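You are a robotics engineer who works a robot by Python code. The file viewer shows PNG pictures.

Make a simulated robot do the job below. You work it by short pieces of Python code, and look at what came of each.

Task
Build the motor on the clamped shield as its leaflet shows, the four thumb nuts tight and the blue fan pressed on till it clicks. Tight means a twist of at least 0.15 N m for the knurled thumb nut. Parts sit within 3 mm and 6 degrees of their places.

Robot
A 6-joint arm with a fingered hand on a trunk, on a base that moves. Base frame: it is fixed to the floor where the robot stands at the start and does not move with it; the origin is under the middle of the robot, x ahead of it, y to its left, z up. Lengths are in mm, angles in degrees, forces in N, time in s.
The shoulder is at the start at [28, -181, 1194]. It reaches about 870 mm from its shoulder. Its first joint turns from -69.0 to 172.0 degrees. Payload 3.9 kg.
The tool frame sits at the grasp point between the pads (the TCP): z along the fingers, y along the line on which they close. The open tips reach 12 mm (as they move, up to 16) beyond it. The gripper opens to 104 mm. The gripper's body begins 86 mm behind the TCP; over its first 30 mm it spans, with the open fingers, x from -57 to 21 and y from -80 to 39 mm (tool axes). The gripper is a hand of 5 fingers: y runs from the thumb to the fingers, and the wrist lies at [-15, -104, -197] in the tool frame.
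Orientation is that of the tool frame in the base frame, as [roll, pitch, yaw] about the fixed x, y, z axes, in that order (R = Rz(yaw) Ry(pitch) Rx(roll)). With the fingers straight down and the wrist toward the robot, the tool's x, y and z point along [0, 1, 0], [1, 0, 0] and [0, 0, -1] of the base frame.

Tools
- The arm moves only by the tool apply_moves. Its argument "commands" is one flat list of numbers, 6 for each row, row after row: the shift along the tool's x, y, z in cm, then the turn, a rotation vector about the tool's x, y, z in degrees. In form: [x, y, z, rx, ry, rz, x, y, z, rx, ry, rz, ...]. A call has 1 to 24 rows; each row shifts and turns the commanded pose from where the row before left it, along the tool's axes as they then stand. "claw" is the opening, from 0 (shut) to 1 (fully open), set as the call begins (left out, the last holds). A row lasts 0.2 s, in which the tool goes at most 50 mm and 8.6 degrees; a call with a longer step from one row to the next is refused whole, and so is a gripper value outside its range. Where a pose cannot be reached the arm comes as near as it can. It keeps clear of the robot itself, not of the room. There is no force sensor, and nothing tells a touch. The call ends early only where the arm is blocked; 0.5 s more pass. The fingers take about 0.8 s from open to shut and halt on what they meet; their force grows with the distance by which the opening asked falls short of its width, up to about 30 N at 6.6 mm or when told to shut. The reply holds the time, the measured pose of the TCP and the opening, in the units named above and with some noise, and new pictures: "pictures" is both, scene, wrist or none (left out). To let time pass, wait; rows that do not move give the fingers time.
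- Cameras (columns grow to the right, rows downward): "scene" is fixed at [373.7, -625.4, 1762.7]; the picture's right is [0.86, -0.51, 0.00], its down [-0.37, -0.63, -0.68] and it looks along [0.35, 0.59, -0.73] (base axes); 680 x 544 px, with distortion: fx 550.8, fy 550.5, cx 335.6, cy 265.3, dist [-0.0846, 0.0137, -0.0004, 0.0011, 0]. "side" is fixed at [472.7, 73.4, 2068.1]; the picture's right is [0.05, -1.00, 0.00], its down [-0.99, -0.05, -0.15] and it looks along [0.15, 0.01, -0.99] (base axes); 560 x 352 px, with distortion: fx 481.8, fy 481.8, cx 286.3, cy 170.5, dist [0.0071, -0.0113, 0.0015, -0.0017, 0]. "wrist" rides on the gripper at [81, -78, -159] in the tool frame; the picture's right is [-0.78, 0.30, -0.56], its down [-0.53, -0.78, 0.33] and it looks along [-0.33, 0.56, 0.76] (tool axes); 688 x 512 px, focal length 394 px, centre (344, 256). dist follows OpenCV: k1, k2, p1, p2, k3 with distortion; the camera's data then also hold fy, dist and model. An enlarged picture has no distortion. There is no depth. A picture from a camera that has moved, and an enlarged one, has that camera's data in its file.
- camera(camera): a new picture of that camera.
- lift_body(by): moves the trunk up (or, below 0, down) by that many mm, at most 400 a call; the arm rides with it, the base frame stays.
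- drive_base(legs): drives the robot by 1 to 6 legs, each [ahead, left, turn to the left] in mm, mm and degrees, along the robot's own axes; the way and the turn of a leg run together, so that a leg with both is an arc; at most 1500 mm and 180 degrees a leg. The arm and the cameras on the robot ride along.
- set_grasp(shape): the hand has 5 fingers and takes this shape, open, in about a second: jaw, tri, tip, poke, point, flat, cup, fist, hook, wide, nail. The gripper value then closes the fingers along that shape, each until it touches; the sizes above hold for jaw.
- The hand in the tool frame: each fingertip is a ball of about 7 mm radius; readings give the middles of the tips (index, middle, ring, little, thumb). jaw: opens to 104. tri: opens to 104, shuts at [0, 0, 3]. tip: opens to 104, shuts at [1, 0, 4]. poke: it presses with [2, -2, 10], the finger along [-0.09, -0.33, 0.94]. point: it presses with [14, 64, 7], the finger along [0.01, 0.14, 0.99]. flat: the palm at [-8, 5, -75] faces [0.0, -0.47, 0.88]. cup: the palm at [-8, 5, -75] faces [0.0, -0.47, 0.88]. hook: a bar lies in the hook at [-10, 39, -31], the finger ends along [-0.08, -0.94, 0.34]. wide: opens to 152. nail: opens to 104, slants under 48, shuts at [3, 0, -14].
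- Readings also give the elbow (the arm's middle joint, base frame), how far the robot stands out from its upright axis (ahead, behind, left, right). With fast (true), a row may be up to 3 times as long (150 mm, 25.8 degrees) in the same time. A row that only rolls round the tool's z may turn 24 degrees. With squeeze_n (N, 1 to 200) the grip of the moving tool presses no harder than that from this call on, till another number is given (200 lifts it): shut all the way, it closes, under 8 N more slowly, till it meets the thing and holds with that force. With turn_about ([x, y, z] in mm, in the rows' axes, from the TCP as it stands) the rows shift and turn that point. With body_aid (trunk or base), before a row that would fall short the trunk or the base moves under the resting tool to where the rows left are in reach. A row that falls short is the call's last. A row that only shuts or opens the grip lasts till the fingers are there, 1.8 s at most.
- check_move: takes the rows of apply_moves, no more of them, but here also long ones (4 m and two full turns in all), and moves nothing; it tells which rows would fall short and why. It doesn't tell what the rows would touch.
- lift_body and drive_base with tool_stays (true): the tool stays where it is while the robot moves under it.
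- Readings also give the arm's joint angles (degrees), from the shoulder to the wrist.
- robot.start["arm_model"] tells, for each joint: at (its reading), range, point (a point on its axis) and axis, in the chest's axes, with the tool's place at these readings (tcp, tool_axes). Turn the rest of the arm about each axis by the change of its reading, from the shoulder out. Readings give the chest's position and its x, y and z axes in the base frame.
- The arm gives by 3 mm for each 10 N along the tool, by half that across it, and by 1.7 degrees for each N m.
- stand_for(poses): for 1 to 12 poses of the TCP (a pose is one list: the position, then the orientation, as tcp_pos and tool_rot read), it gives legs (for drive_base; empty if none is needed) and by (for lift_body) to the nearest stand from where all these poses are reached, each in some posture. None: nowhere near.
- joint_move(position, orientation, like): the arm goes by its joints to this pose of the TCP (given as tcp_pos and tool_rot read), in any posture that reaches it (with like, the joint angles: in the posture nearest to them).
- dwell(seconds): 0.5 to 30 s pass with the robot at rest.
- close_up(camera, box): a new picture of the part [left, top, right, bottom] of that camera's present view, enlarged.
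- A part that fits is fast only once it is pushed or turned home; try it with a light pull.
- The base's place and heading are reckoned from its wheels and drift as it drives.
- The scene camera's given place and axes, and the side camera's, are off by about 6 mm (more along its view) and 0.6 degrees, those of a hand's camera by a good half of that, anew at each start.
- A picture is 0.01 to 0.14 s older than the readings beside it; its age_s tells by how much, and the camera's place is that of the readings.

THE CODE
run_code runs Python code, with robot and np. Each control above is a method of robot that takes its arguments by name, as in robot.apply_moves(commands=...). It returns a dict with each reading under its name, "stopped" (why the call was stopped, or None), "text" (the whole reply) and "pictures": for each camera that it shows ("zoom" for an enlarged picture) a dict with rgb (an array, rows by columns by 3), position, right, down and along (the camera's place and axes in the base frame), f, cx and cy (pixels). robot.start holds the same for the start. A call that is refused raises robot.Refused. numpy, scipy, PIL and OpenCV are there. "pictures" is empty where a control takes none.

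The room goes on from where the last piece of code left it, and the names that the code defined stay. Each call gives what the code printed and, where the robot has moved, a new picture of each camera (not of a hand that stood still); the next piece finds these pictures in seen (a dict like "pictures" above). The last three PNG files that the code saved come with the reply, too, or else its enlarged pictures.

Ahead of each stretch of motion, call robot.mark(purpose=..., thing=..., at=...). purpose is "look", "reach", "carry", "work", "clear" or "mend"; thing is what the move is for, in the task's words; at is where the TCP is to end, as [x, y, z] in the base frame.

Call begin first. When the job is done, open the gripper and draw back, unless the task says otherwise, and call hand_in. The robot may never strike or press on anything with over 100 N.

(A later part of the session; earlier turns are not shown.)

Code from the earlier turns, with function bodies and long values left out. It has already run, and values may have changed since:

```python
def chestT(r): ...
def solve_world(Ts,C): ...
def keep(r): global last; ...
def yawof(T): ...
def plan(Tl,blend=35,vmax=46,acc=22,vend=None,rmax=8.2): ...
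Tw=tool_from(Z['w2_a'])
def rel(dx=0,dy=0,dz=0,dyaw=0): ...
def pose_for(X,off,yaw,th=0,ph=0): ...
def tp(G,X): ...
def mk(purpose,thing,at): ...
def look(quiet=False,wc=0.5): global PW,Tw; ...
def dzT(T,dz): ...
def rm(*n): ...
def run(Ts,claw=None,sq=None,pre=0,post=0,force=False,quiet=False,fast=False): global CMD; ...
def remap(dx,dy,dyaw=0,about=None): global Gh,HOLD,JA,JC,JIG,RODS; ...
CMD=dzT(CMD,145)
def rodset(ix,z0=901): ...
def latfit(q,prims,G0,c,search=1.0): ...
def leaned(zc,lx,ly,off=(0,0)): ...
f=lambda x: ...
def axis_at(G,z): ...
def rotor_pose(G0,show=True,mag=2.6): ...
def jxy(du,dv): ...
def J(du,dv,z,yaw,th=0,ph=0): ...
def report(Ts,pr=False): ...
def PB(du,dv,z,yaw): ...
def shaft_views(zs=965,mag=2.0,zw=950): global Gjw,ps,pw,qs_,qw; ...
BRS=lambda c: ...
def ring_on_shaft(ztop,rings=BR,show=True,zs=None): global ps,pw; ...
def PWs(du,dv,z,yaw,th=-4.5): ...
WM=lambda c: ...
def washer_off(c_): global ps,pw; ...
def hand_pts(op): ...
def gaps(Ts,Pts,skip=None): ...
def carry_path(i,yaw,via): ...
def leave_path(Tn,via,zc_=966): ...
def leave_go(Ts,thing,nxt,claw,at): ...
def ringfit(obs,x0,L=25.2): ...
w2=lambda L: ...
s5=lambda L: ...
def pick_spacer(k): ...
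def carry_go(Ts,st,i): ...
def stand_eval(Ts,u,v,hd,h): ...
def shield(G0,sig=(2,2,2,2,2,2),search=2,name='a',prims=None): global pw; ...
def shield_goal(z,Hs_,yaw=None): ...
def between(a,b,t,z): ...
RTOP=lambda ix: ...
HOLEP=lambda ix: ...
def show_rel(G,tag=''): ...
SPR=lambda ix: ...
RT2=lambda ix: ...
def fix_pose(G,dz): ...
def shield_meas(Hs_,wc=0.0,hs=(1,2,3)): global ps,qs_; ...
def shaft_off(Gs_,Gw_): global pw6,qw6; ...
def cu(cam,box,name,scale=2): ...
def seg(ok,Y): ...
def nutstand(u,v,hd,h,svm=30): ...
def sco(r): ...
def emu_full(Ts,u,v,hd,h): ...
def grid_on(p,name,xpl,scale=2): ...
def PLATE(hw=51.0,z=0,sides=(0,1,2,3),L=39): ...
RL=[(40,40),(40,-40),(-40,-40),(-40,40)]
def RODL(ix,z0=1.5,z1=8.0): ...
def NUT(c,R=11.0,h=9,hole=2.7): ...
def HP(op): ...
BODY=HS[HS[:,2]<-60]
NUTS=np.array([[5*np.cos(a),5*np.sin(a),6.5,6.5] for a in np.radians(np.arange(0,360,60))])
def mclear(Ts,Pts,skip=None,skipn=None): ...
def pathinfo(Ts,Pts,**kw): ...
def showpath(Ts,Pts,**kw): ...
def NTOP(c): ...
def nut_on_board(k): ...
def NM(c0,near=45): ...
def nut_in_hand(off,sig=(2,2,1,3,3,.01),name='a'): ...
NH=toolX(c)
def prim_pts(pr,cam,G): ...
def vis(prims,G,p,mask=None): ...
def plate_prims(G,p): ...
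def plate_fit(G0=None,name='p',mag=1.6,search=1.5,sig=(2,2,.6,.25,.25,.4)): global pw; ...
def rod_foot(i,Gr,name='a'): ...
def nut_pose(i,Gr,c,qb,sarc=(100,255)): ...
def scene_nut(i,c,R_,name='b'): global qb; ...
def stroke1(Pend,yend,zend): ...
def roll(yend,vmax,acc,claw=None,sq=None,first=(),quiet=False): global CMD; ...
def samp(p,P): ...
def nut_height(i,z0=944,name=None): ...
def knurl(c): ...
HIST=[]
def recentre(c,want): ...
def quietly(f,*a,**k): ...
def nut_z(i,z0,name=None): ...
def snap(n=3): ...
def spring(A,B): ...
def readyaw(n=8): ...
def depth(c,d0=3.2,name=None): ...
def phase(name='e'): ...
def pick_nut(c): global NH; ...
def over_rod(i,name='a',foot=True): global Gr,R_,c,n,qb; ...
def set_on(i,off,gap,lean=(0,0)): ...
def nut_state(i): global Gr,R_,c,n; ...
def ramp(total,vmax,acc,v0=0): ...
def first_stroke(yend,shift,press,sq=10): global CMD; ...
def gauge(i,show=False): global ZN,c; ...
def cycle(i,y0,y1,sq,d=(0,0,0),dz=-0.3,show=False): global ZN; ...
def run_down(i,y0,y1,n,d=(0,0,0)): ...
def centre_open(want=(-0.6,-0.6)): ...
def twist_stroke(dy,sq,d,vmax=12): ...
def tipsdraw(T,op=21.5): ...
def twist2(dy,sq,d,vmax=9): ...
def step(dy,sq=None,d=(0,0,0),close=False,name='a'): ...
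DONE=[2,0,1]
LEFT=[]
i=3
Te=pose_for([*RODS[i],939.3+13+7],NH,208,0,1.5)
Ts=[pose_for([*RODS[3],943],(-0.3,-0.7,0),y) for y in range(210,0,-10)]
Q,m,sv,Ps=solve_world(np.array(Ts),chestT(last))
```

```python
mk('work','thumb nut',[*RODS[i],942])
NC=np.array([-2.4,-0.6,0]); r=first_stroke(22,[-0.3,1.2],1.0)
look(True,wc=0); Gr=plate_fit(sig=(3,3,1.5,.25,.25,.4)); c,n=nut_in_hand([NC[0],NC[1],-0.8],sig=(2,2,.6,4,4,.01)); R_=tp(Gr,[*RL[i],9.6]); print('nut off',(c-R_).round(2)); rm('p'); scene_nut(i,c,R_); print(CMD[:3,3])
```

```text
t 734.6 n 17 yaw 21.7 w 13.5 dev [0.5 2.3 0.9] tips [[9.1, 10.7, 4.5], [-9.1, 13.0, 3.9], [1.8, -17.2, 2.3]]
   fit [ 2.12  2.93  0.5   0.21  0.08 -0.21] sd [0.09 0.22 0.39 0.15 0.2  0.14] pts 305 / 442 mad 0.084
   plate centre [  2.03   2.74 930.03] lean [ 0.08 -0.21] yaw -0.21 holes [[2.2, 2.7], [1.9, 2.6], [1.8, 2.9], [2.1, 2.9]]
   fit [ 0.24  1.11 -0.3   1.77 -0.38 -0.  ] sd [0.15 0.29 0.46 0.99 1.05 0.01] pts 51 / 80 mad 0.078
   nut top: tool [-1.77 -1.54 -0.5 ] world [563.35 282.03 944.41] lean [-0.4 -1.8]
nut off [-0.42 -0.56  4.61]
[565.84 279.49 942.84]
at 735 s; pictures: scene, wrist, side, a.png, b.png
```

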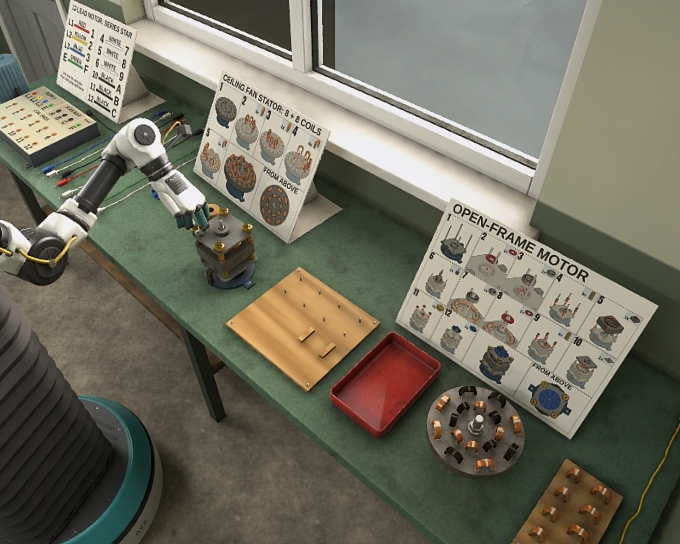

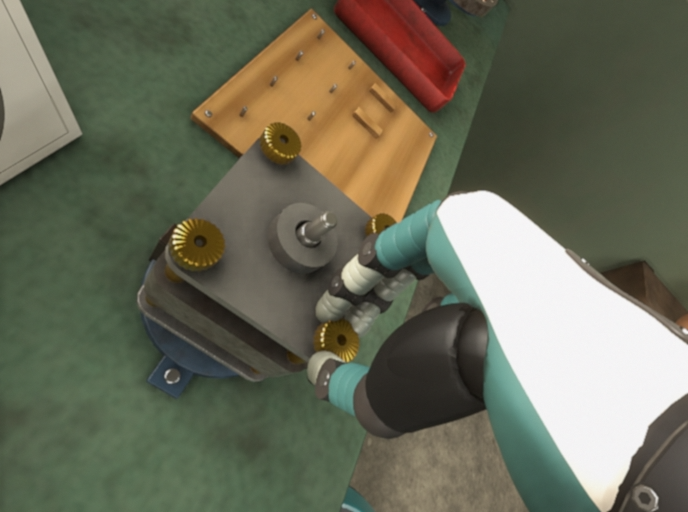

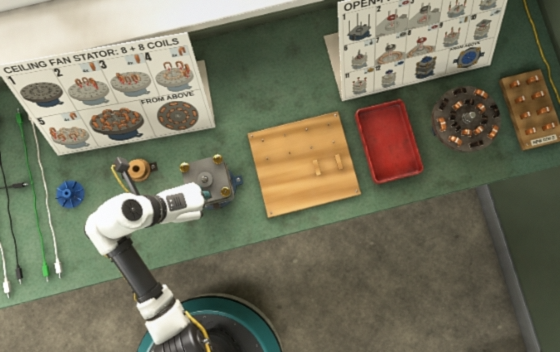

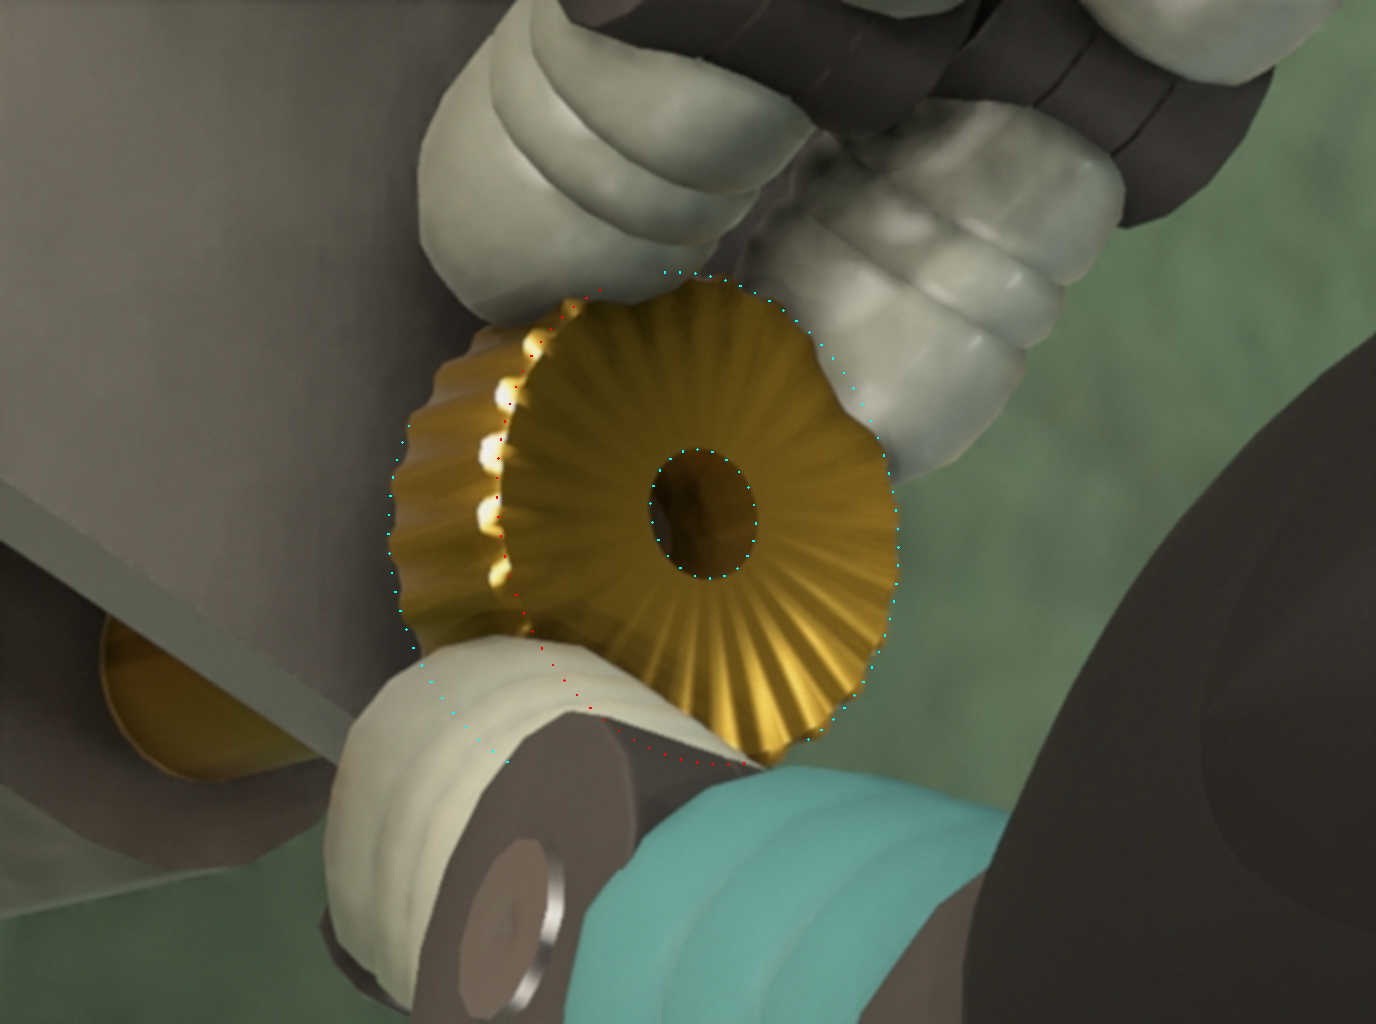

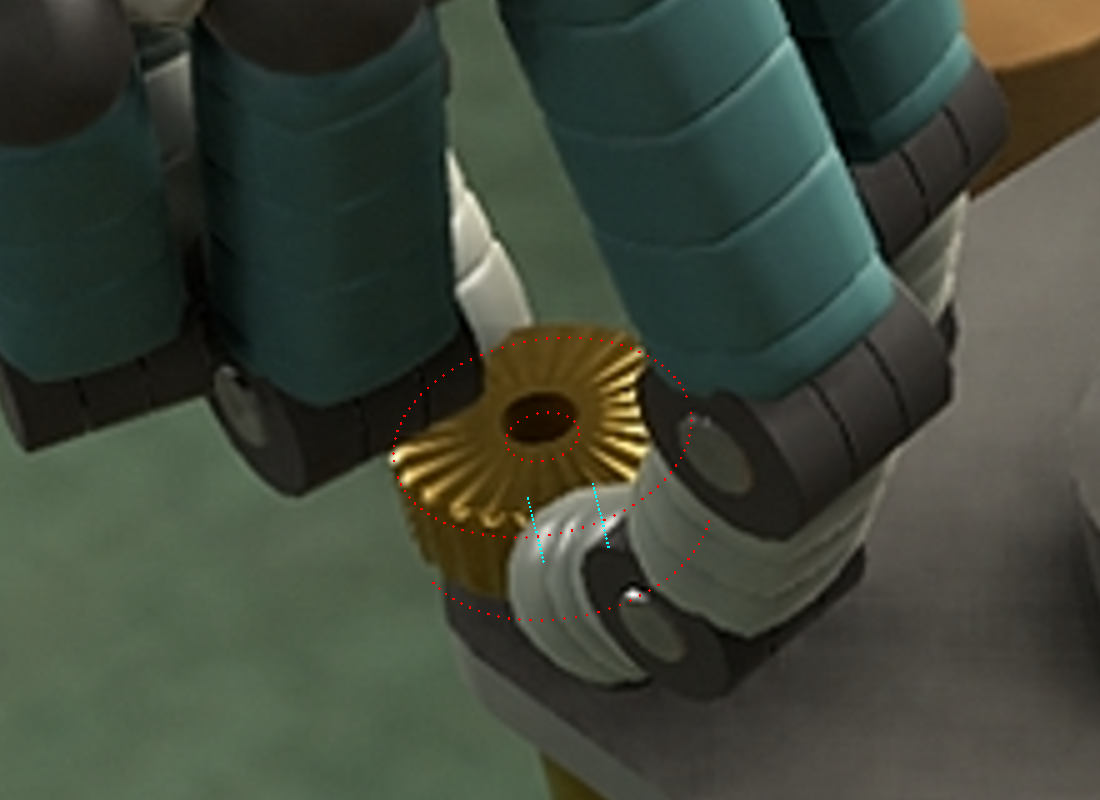

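```python
print(last['time'],last['tcp_pos'],last['tool_rot'],last['gripper_width']); print(CMD[:3,3],yawof(CMD),NC,i,DONE,LEFT,HIST[-1])
look(); print(Tw[:3,3],yawof(Tw))
```

```text
734.6 [566.3, 281.8, 943.7] [-179.9, -0.1, 21.7] 13.5
[565.84 279.49 942.84] 22.000000000000018 [-2.4 -0.6  0. ] 3 [2, 0, 1] [] (1, 190, [942.66, 942.83, 942.77], [7.9, 8.5, 8.4])
   read-cmd [-0.3  1.8  1.1] rot [ 0.16 -0.11 -0.36]
[565.7  280.37 943.38] 21.642035249783838
at 735 s; pictures: none, as the robot has not moved
```

```python
ZN=945.2; Pold=tp(CMD,NC); NC=np.array([-0.3,-0.7,0]); d=Pold-tp(CMD,NC)+[0.1,0.3,1.0]; print(d)
y0,y1=210,20
r=roll(y0,22,9,claw=0.25,first=[d*.4,d*.6]); c=quietly(gauge,i,True); print(recentre(c,NC))
```

```text
[-1.81 -0.58  1.  ]
t 738.5 n 13 yaw 209.7 dyaw -0.3 w 26.5 dev [-1.1 -0.2  1.4] tips [[9.2, 19.3, 3.7], [-8.7, 19.6, 3.8], [-0.3, -20.8, 3.3]]
   nut top: tool [-0.72 -1.91 -0.63] world [563.26 279.33 945.91] lean [1.1 1.8]
   GAUGE (3, 210, [945.33, 945.52, 945.21], [3.9, 4.8, 4.6])
[ 0.96 -0.84  0.  ]
at 738 s; pictures: scene, wrist, side, a.png, b.png
```

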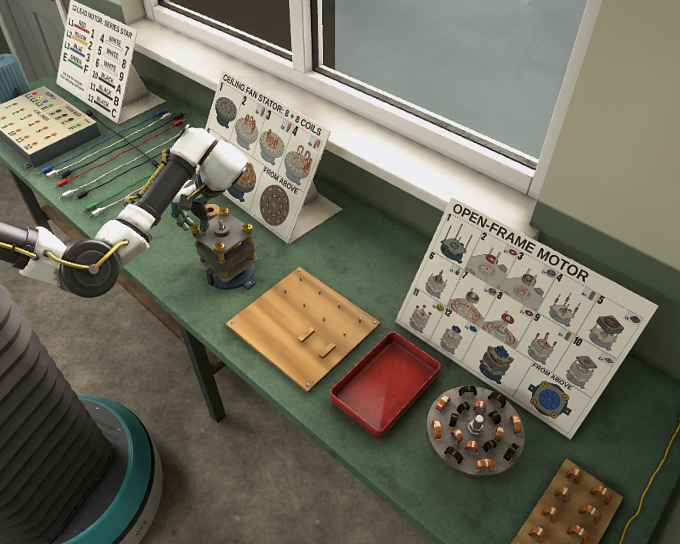

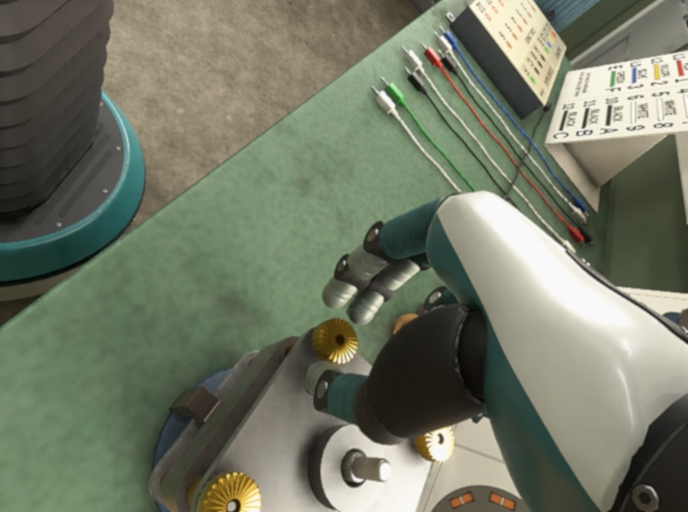

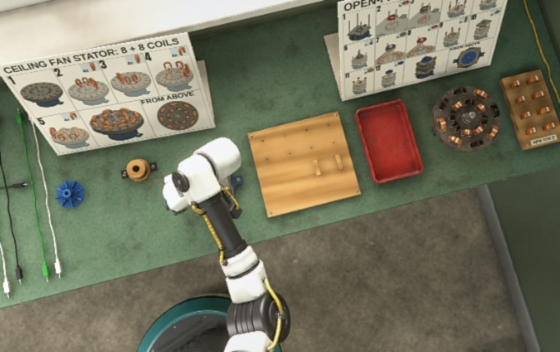

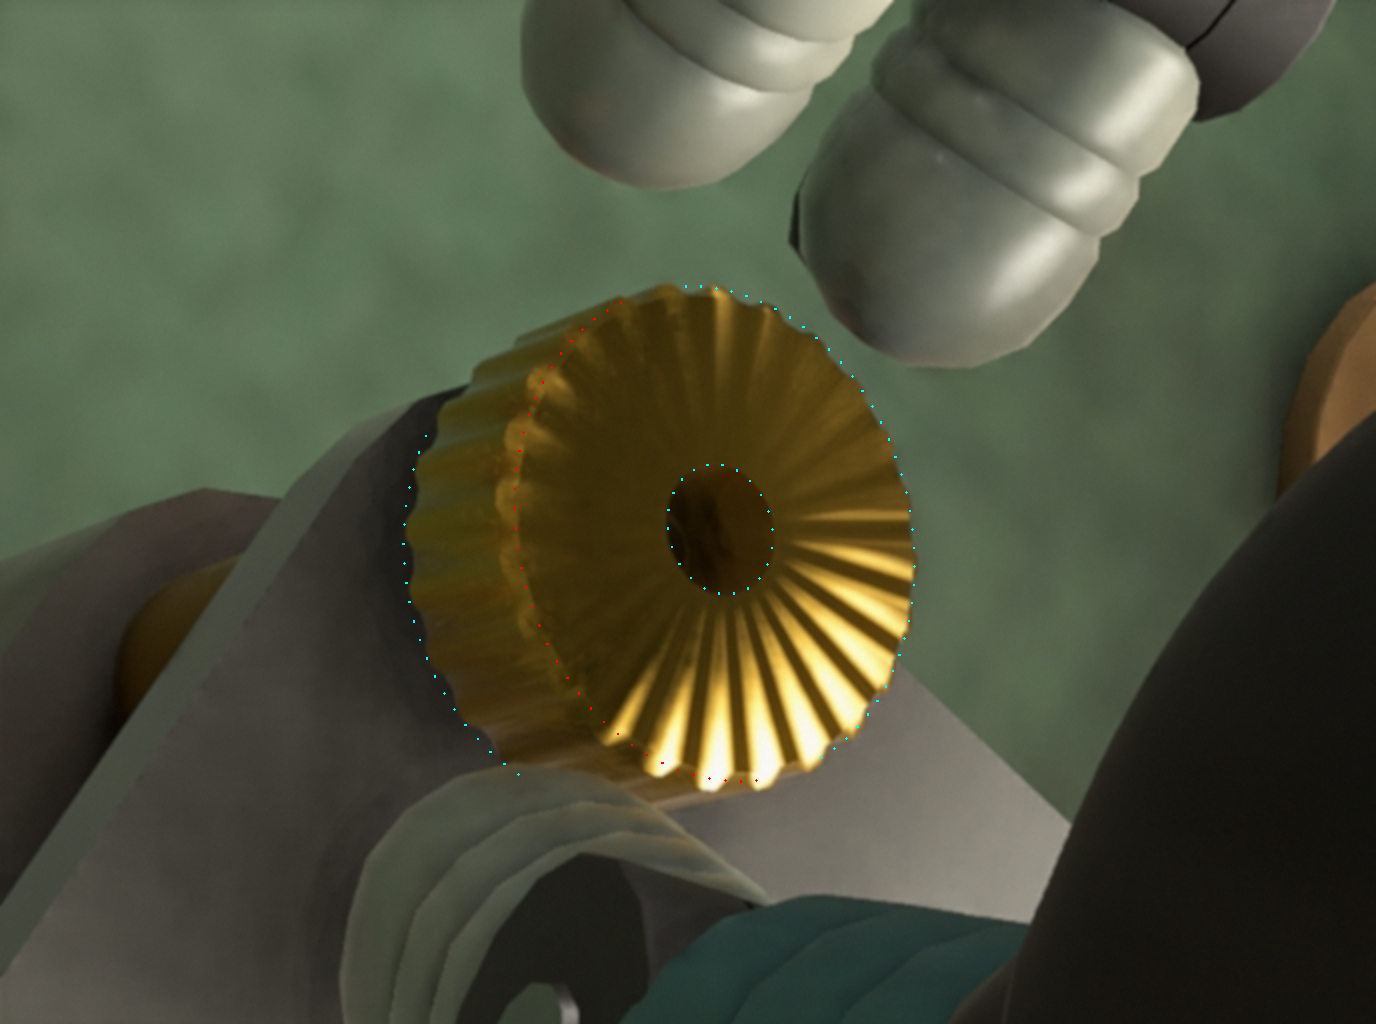

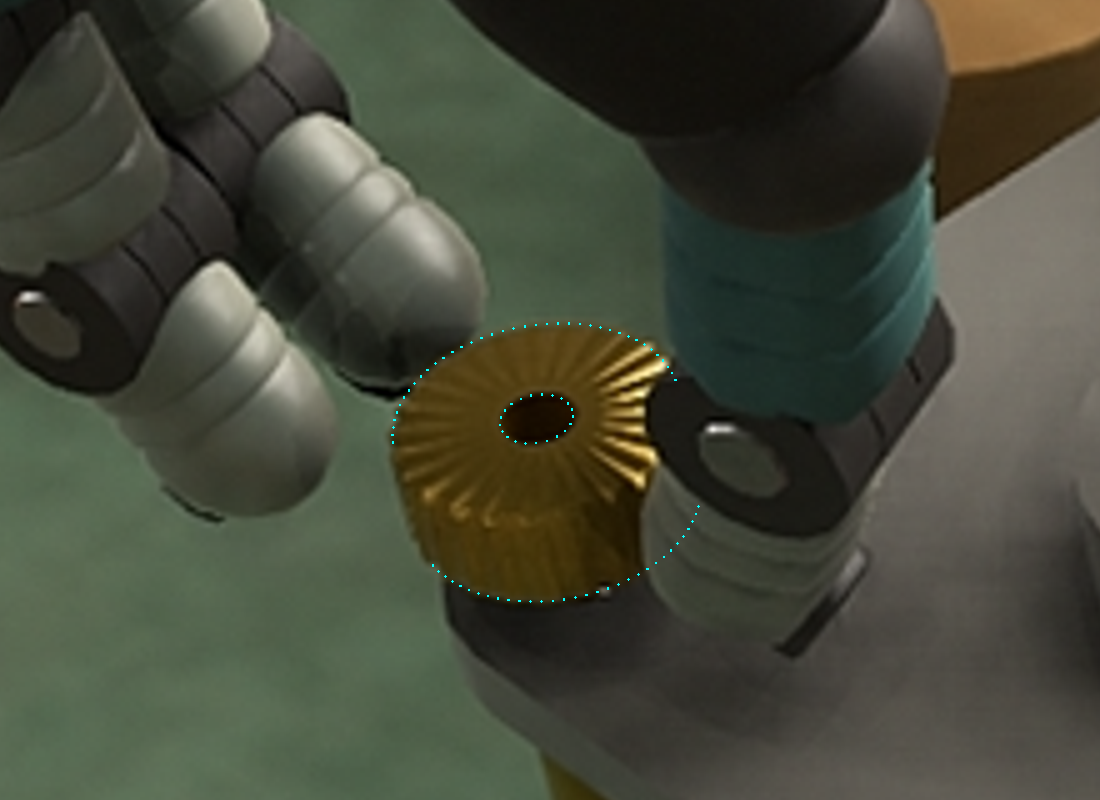

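```python
run_down(i,y0,y1,6,(0.6,-0.2,0)); print(CMD[:3,3],ZN); c,zt,d=quietly(centre_open); print(zt,d,depth(c))
```

```text
t 742.1 n 13 yaw 19.5 dyaw -0.5 w 16.2 dev [-0.4  0.7  1.3] tips [[7.9, 12.1, 3.6], [-7.8, 13.5, 3.8], [1.2, -17.8, 2.0]]
t 745.6 n 12 yaw 209.9 dyaw -0.1 w 26.8 dev [ 0.4  0.3 -0.7] tips [[8.8, 19.9, 5.0], [-8.1, 19.0, 4.7], [0.3, -20.5, 3.2]]
   nut top: tool [-0.63 -0.63 -0.5 ] world [563.75 280.3  944.1 ] lean [1.4 1.7]
   GAUGE (3, 210, [944.88, 945.09, 944.81], [14.7, 1.8, 1.2])
t 748.8 n 13 yaw 19.4 dyaw -0.6 w 14.9 dev [-1.5  2.2  1.1] tips [[9.0, 11.5, 4.9], [-9.3, 12.9, 4.7], [-0.2, -17.0, 2.9]]
t 752.3 n 12 yaw 209.9 dyaw -0.1 w 25.1 dev [-0.6  0.1  0.8] tips [[8.7, 19.4, 3.9], [-9.1, 19.4, 3.8], [-0.4, -21.0, 2.9]]
   nut top: tool [-0.86 -0.67 -0.49] world [563.84 279.96 943.98] lean [1.7 0.7]
   GAUGE (3, 210, [944.42, 944.64, 944.43], [0.2, 2.5, 1.9])
t 755.8 n 13 yaw 19.4 dyaw -0.6 w 14.7 dev [-1.6  2.3  1.7] tips [[8.9, 12.7, 3.8], [-9.4, 12.3, 3.1], [-0.7, -16.7, 2.5]]
t 759.6 n 12 yaw 209.7 dyaw -0.3 w 25.5 dev [-0.5  0.2  1.9] tips [[9.4, 20.0, 4.0], [-9.2, 20.2, 3.6], [-0.1, -20.6, 3.4]]
   nut top: tool [-0.42 -1.08 -0.29] world [563.74 279.63 944.27] lean [1.3 2. ]
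   GAUGE (3, 210, [944.03, 944.24, 944.01], [10.7, 11.7, 11.4])
t 763.2 n 13 yaw 19.6 dyaw -0.4 w 14.3 dev [-0.5  1.8  0.9] tips [[9.4, 13.4, 2.7], [-8.3, 11.8, 4.4], [-0.5, -16.7, 3.0]]
t 767.0 n 12 yaw 209.9 dyaw -0.1 w 25.5 dev [-0.4  2.5  0.7] tips [[9.4, 20.2, 3.8], [-7.3, 19.7, 3.6], [0.5, -21.9, 2.9]]
   nut top: tool [-0.44 -1.41 -0.18] world [564.47 280.8  943.41] lean [0.8 1.4]
   GAUGE (3, 210, [943.69, 943.81, 943.59], [8.1, 9.8, 9.3])
t 770.4 n 13 yaw 19.6 dyaw -0.4 w 14.1 dev [0.8 1.6 1.7] tips [[9.2, 11.9, 4.6], [-9.0, 12.1, 4.3], [-1.4, -18.6, 3.5]]
t 773.8 n 12 yaw 209.8 dyaw -0.2 w 24.8 dev [-0.8  1.6  1.8] tips [[9.8, 20.5, 4.0], [-9.7, 19.7, 3.9], [-0.2, -20.6, 3.3]]
   nut top: tool [-0.15 -1.64 -0.12] world [563.72 280.13 943.39] lean [0.7 1. ]
   GAUGE (3, 210, [943.33, 943.38, 943.21], [8.3, 9.5, 9.2])
t 777.7 n 13 yaw 19.2 dyaw -0.8 w 12.8 dev [-0.6  2.2  0.4] tips [[9.4, 13.4, 3.5], [-10.2, 12.8, 4.5], [0.8, -16.9, 3.6]]
t 781.2 n 12 yaw 209.7 dyaw -0.3 w 25.0 dev [-1.8  2.  -0.5] tips [[9.5, 20.3, 3.2], [-8.2, 20.3, 4.7], [0.1, -20.7, 3.5]]
   nut top: tool [-0.65 -1.33  0.02] world [563.14 281.16 942.29] lean [1.  1.1]
   GAUGE (3, 210, [942.83, 943.0, 942.84], [12.5, 14.4, 14.1])
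[563.48 279.7  942.04] 942.6666666666667
   plate centre [  1.6    1.09 929.45] lean [0.14 0.02] yaw -0.23 holes [[1.8, 1.0], [1.5, 0.9], [1.4, 1.2], [1.7, 1.3]]
   nut top: tool [-0.59 -1.37 -0.07] world [563.11 281.1  942.37] lean [1.  1.1]
-0.10820000242450831 [ 0.37 -0.67  0.  ] 2.67
at 781 s; pictures: scene, wrist, side, b.png, a.png
```

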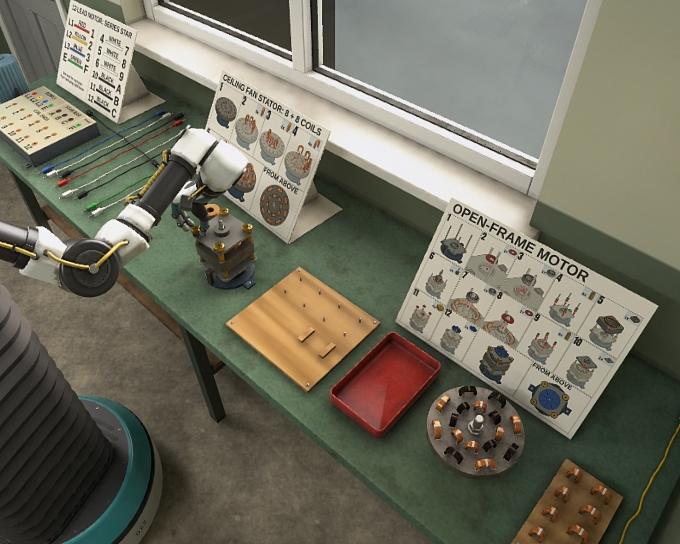

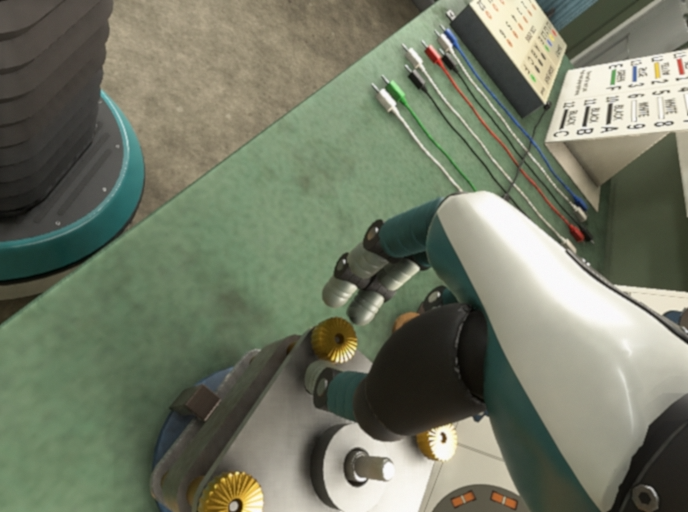

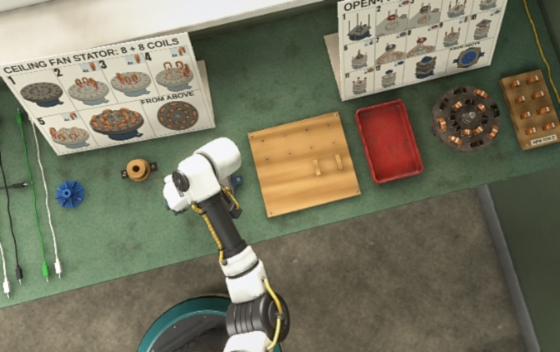

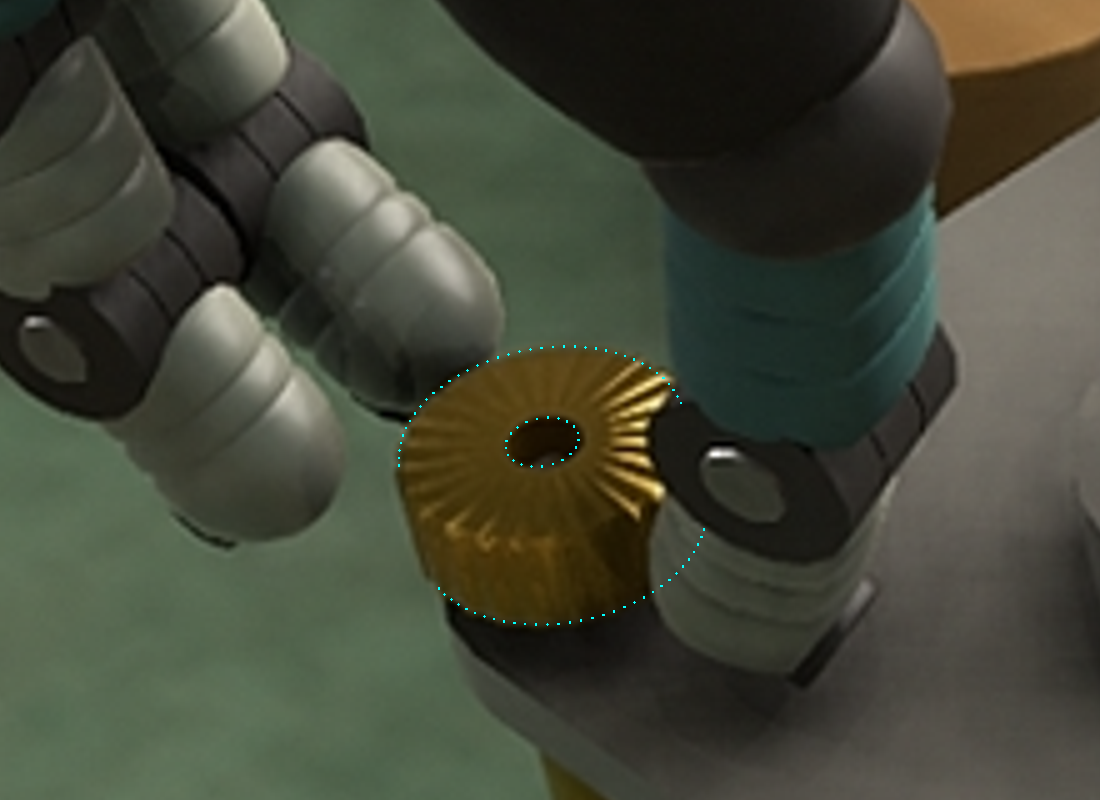

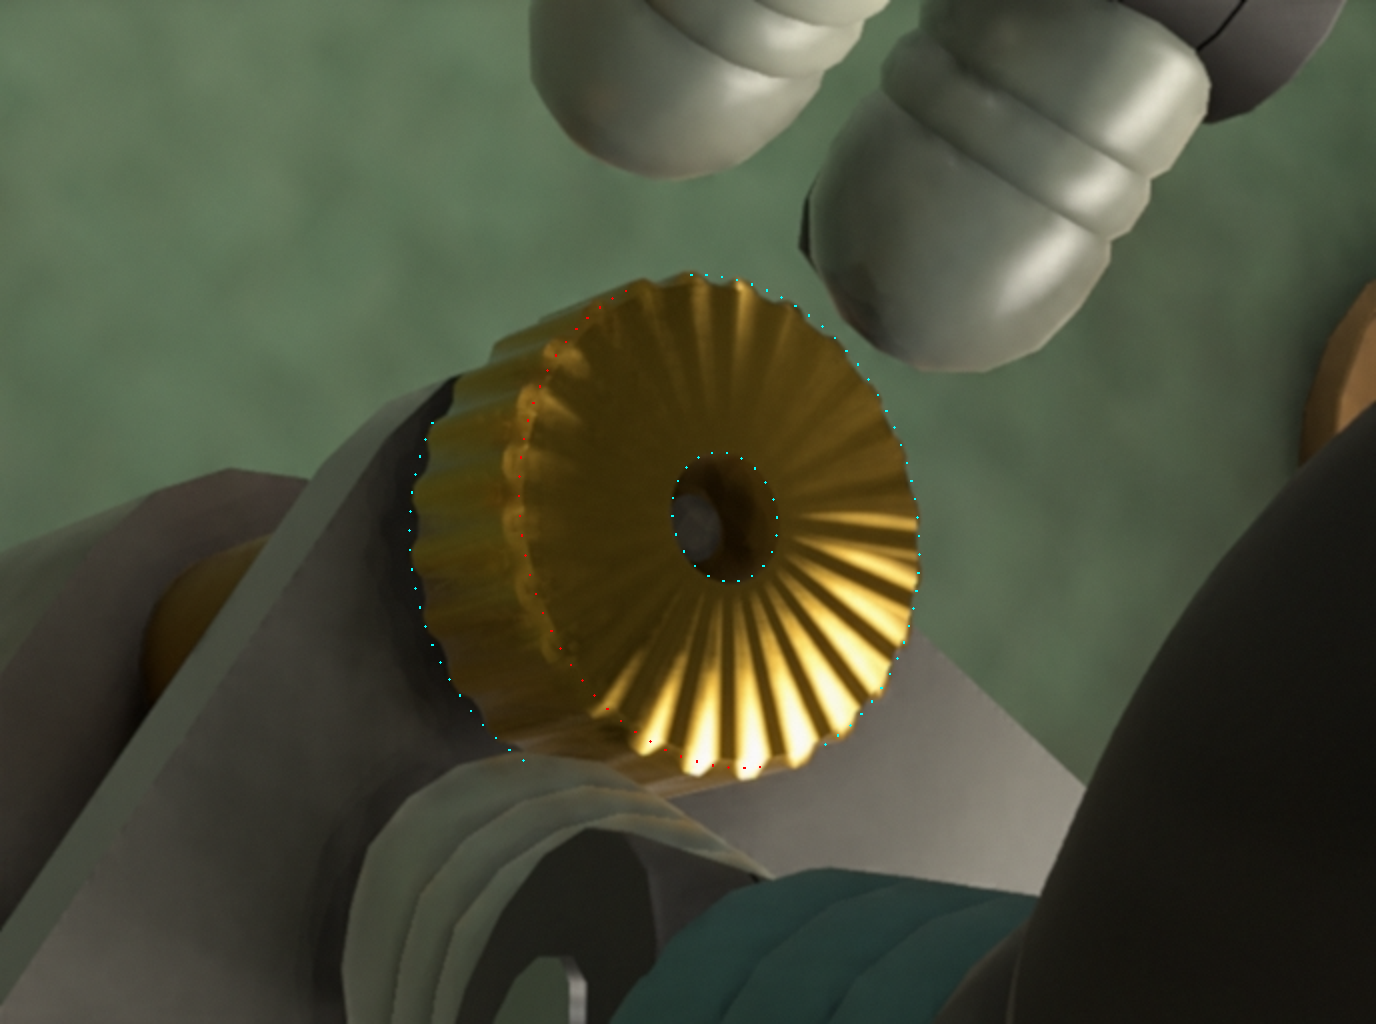

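```python
r=roll(y1,17,7,claw=0,sq=13,first=[(0.2,0,0)])
r=roll(200,23,10,claw=0.25,first=[(0,0,0)]); ZN=942.45; c=quietly(gauge,i,False); c,zt,d=quietly(centre_open,(-0.9,-0.6)); print(zt,d,knurl(c),depth(c))
```

```text
t 785.0 n 15 yaw 19.5 dyaw -0.5 w 15.8 dev [-1.4  2.2  0.5] tips [[9.2, 12.2, 4.2], [-9.0, 12.9, 2.6], [-0.5, -16.9, 3.8]]
t 788.4 n 11 yaw 199.8 dyaw -0.2 w 26.2 dev [-1.   0.4  1.1] tips [[8.8, 20.1, 3.8], [-6.9, 19.7, 3.7], [-0.2, -21.5, 2.9]]
   nut top: tool [ 0.15 -0.87  0.32] world [562.62 279.55 943.33] lean [1.7 0.8]
   GAUGE (3, 200, [942.39, 942.67, 942.36], [11.7, 12.9, 12.8])
   plate centre [  1.24   0.01 930.09] lean [0.14 0.02] yaw -0.2 holes [[1.4, -0.1], [1.1, -0.2], [1.0, 0.1], [1.3, 0.2]]
   nut top: tool [-0.12 -0.63  0.87] world [562.78 279.87 942.78] lean [1.5 0.3]
0.8238403895414033 [-0.73 -0.29  0.  ] [np.float64(11.6), np.float64(12.9), np.float64(12.9)] 2.29
at 788 s; pictures: scene, wrist, side, a.png
```

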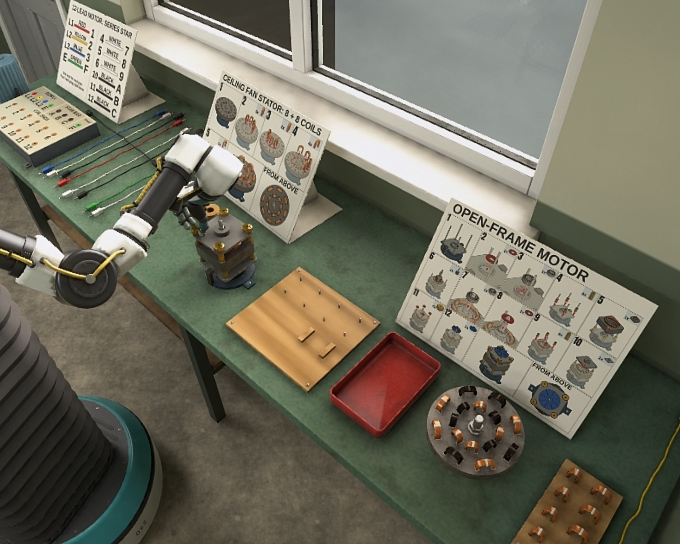

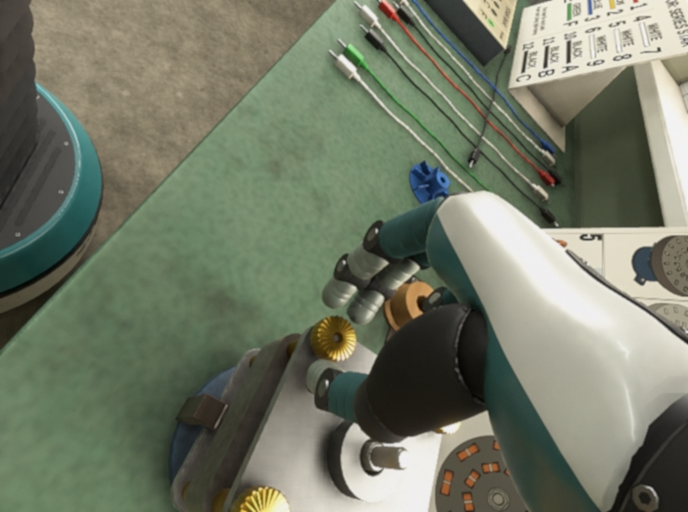

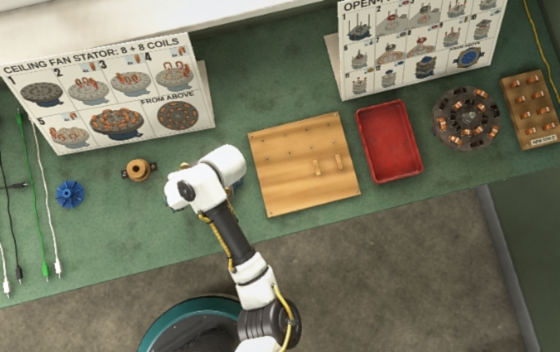

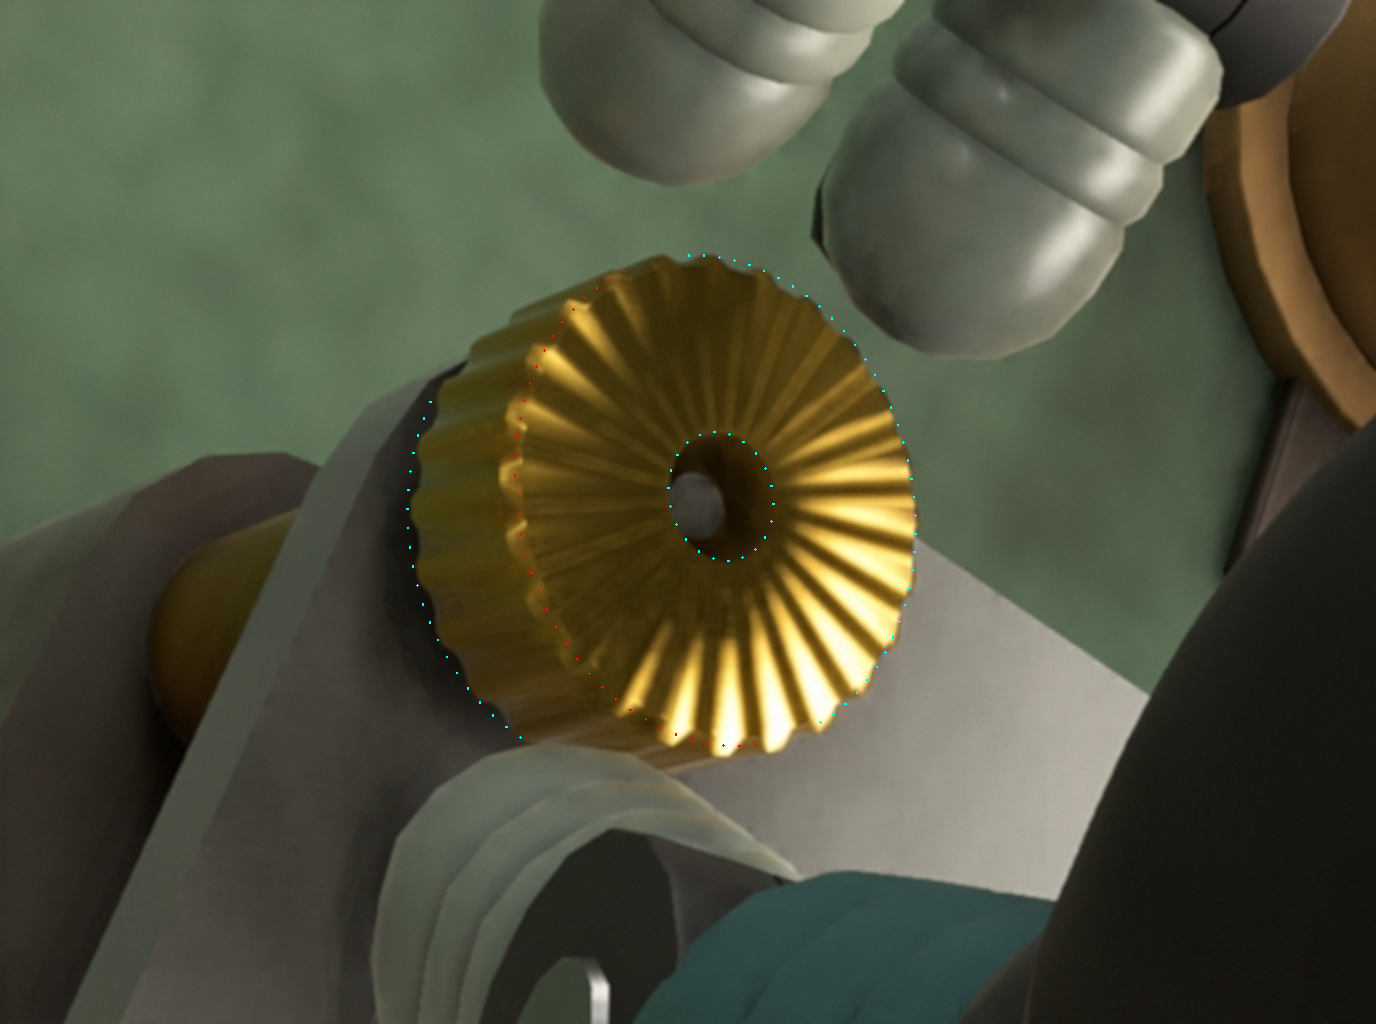

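```python
LOG=[]; zt=-0.6
c=quietly(step,12,27,(-0.7,-0.1,-1.3),True)
for _ in range(3): c=quietly(step,12)
```

```text
t 789.6 n 4 yaw 187.5 dyaw -0.5 w 14.4 dev [-1.5 -0.4  0.4] tips [[9.3, 11.8, 4.0], [-7.0, 14.3, 4.2], [-0.9, -14.5, 3.0]]
   nut top: tool [-1.81  0.43 -0.56] world [563.52 280.41 942.19] lean [1.7 1.1]
   STEP (np.float64(188.0), [10.8, 8.8, 7.4], 2.23, [46.0, 111.0, -87.0], [-1.8, 0.4, -0.6])
t 790.6 n 2 yaw 175.7 dyaw -0.3 w 12.1 dev [-1.8 -0.5  0.4] tips [[9.3, 11.8, 4.0], [-10.8, 13.3, 3.4], [-1.0, -13.5, 2.7]]
   nut top: tool [-1.67  0.56 -0.55] world [563.09 280.1  941.6 ] lean [1.1 0.4]
   STEP (np.float64(176.0), [0.1, 11.6, 3.6], 2.18, [46.0, 126.0, -87.0], [-1.7, 0.6, -0.6])
t 791.5 n 2 yaw 163.7 dyaw -0.3 w 12.0 dev [-2.9  1.   1.1] tips [[9.3, 11.8, 4.0], [-10.8, 13.3, 3.4], [-1.0, -13.5, 2.7]]
   nut top: tool [-2.17  0.72 -0.56] world [563.19 281.09 942.32] lean [1.5 0.1]
   STEP (np.float64(164.0), [3.7, 14.8, 7.1], 2.2, [44.0, 124.0, -85.0], [-2.2, 0.7, -0.6])
t 792.3 n 2 yaw 151.6 dyaw -0.4 w 11.5 dev [-2.6  1.1  0.9] tips [[11.3, 9.4, 3.8], [-10.8, 13.3, 3.4], [-3.3, -13.4, 1.9]]
   nut top: tool [-1.71  0.99 -0.53] world [563.19 281.28 942.51] lean [1.9 0.2]
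   STEP (np.float64(152.0), [0.2, 9.7, 2.4], 2.15, [33.0, 126.0, -96.0], [-1.7, 1.0, -0.5])
at 792 s; pictures: scene, wrist, side, a.png
```

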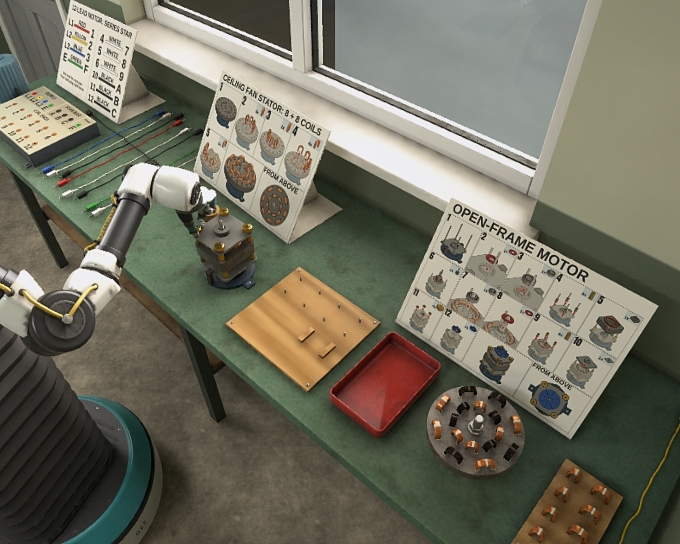

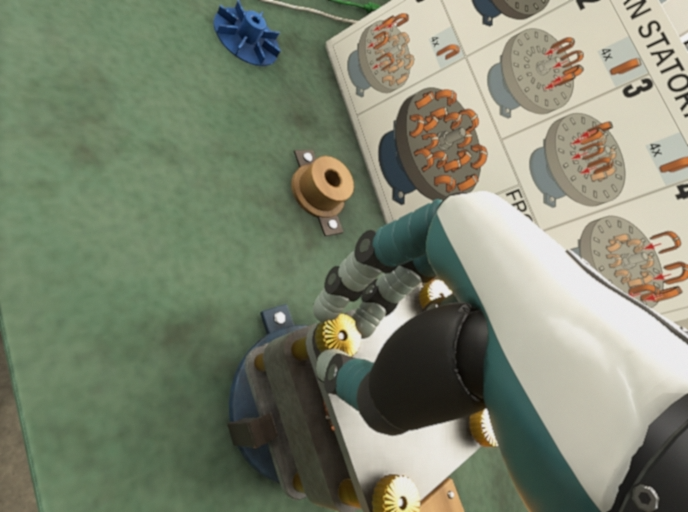

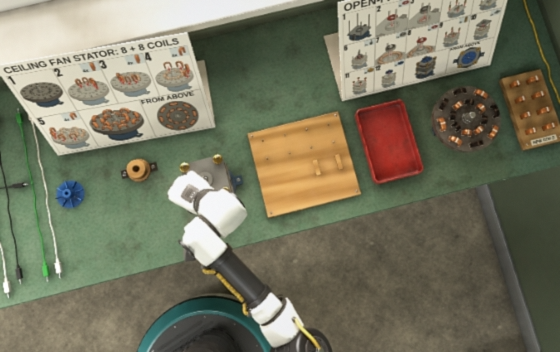

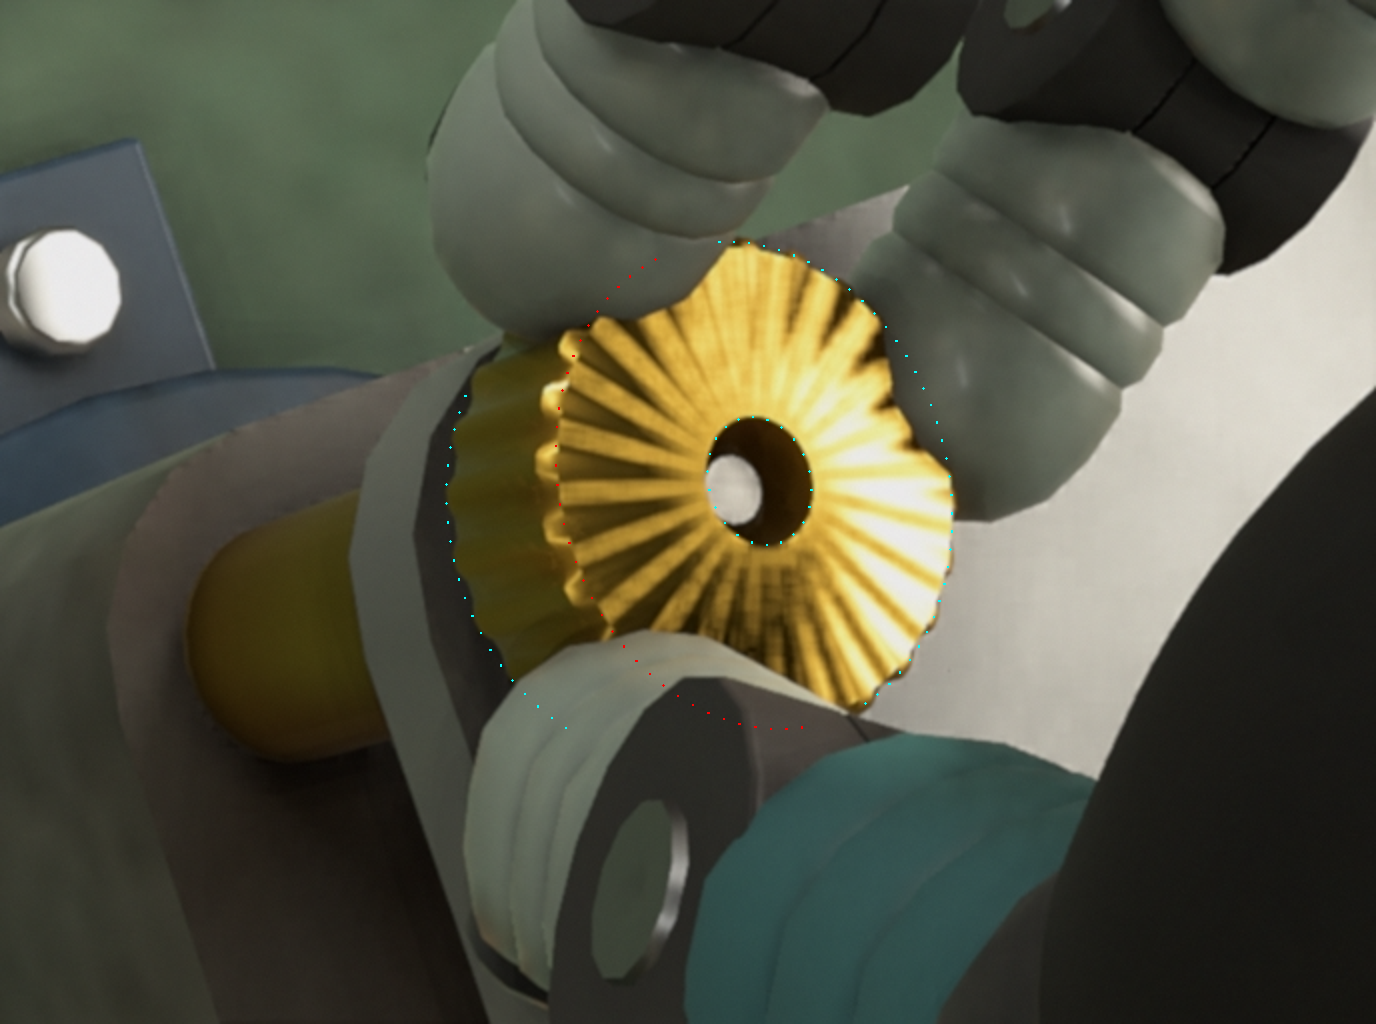

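```python
for _ in range(3): c=quietly(step,12)
```

```text
t 793.1 n 2 yaw 139.8 dyaw -0.2 w 11.8 dev [-2.8  2.   0.5] tips [[6.7, 12.2, 4.2], [-11.3, 12.2, 3.3], [-3.2, -14.8, 1.8]]
   nut top: tool [-2.92 -0.04 -0.56] world [562.83 279.55 942.23] lean [ 1.9 -0.2]
   STEP (np.float64(140.0), [0.8, 12.8, 4.6], 2.13, [52.0, 124.0, -91.0], [-2.9, -0.0, -0.6])
t 794.0 n 2 yaw 127.7 dyaw -0.3 w 11.8 dev [-2.1  3.1  1. ] tips [[6.7, 12.2, 4.2], [-11.3, 12.2, 3.3], [-3.9, -14.5, 1.8]]
   nut top: tool [-3.12 -0.03 -0.57] world [562.67 280.2  942.02] lean [ 1.1 -0.1]
   STEP (np.float64(128.0), [9.3, 3.5, 10.7], 2.11, [51.0, 124.0, -93.0], [-3.1, -0.0, -0.6])
t 794.9 n 2 yaw 115.9 dyaw -0.1 w 11.9 dev [-3.1  4.7  1.1] tips [[6.7, 12.2, 4.2], [-11.3, 12.2, 3.3], [-3.9, -14.5, 1.8]]
   nut top: tool [-3.13 -0.18 -0.58] world [562.4  280.8  942.96] lean [1.6 0.4]
   STEP (np.float64(116.0), [10.7, 9.4, 2.3], 2.12, [52.0, 123.0, -93.0], [-3.1, -0.2, -0.6])
at 795 s; pictures: scene, wrist, side, a.png
```

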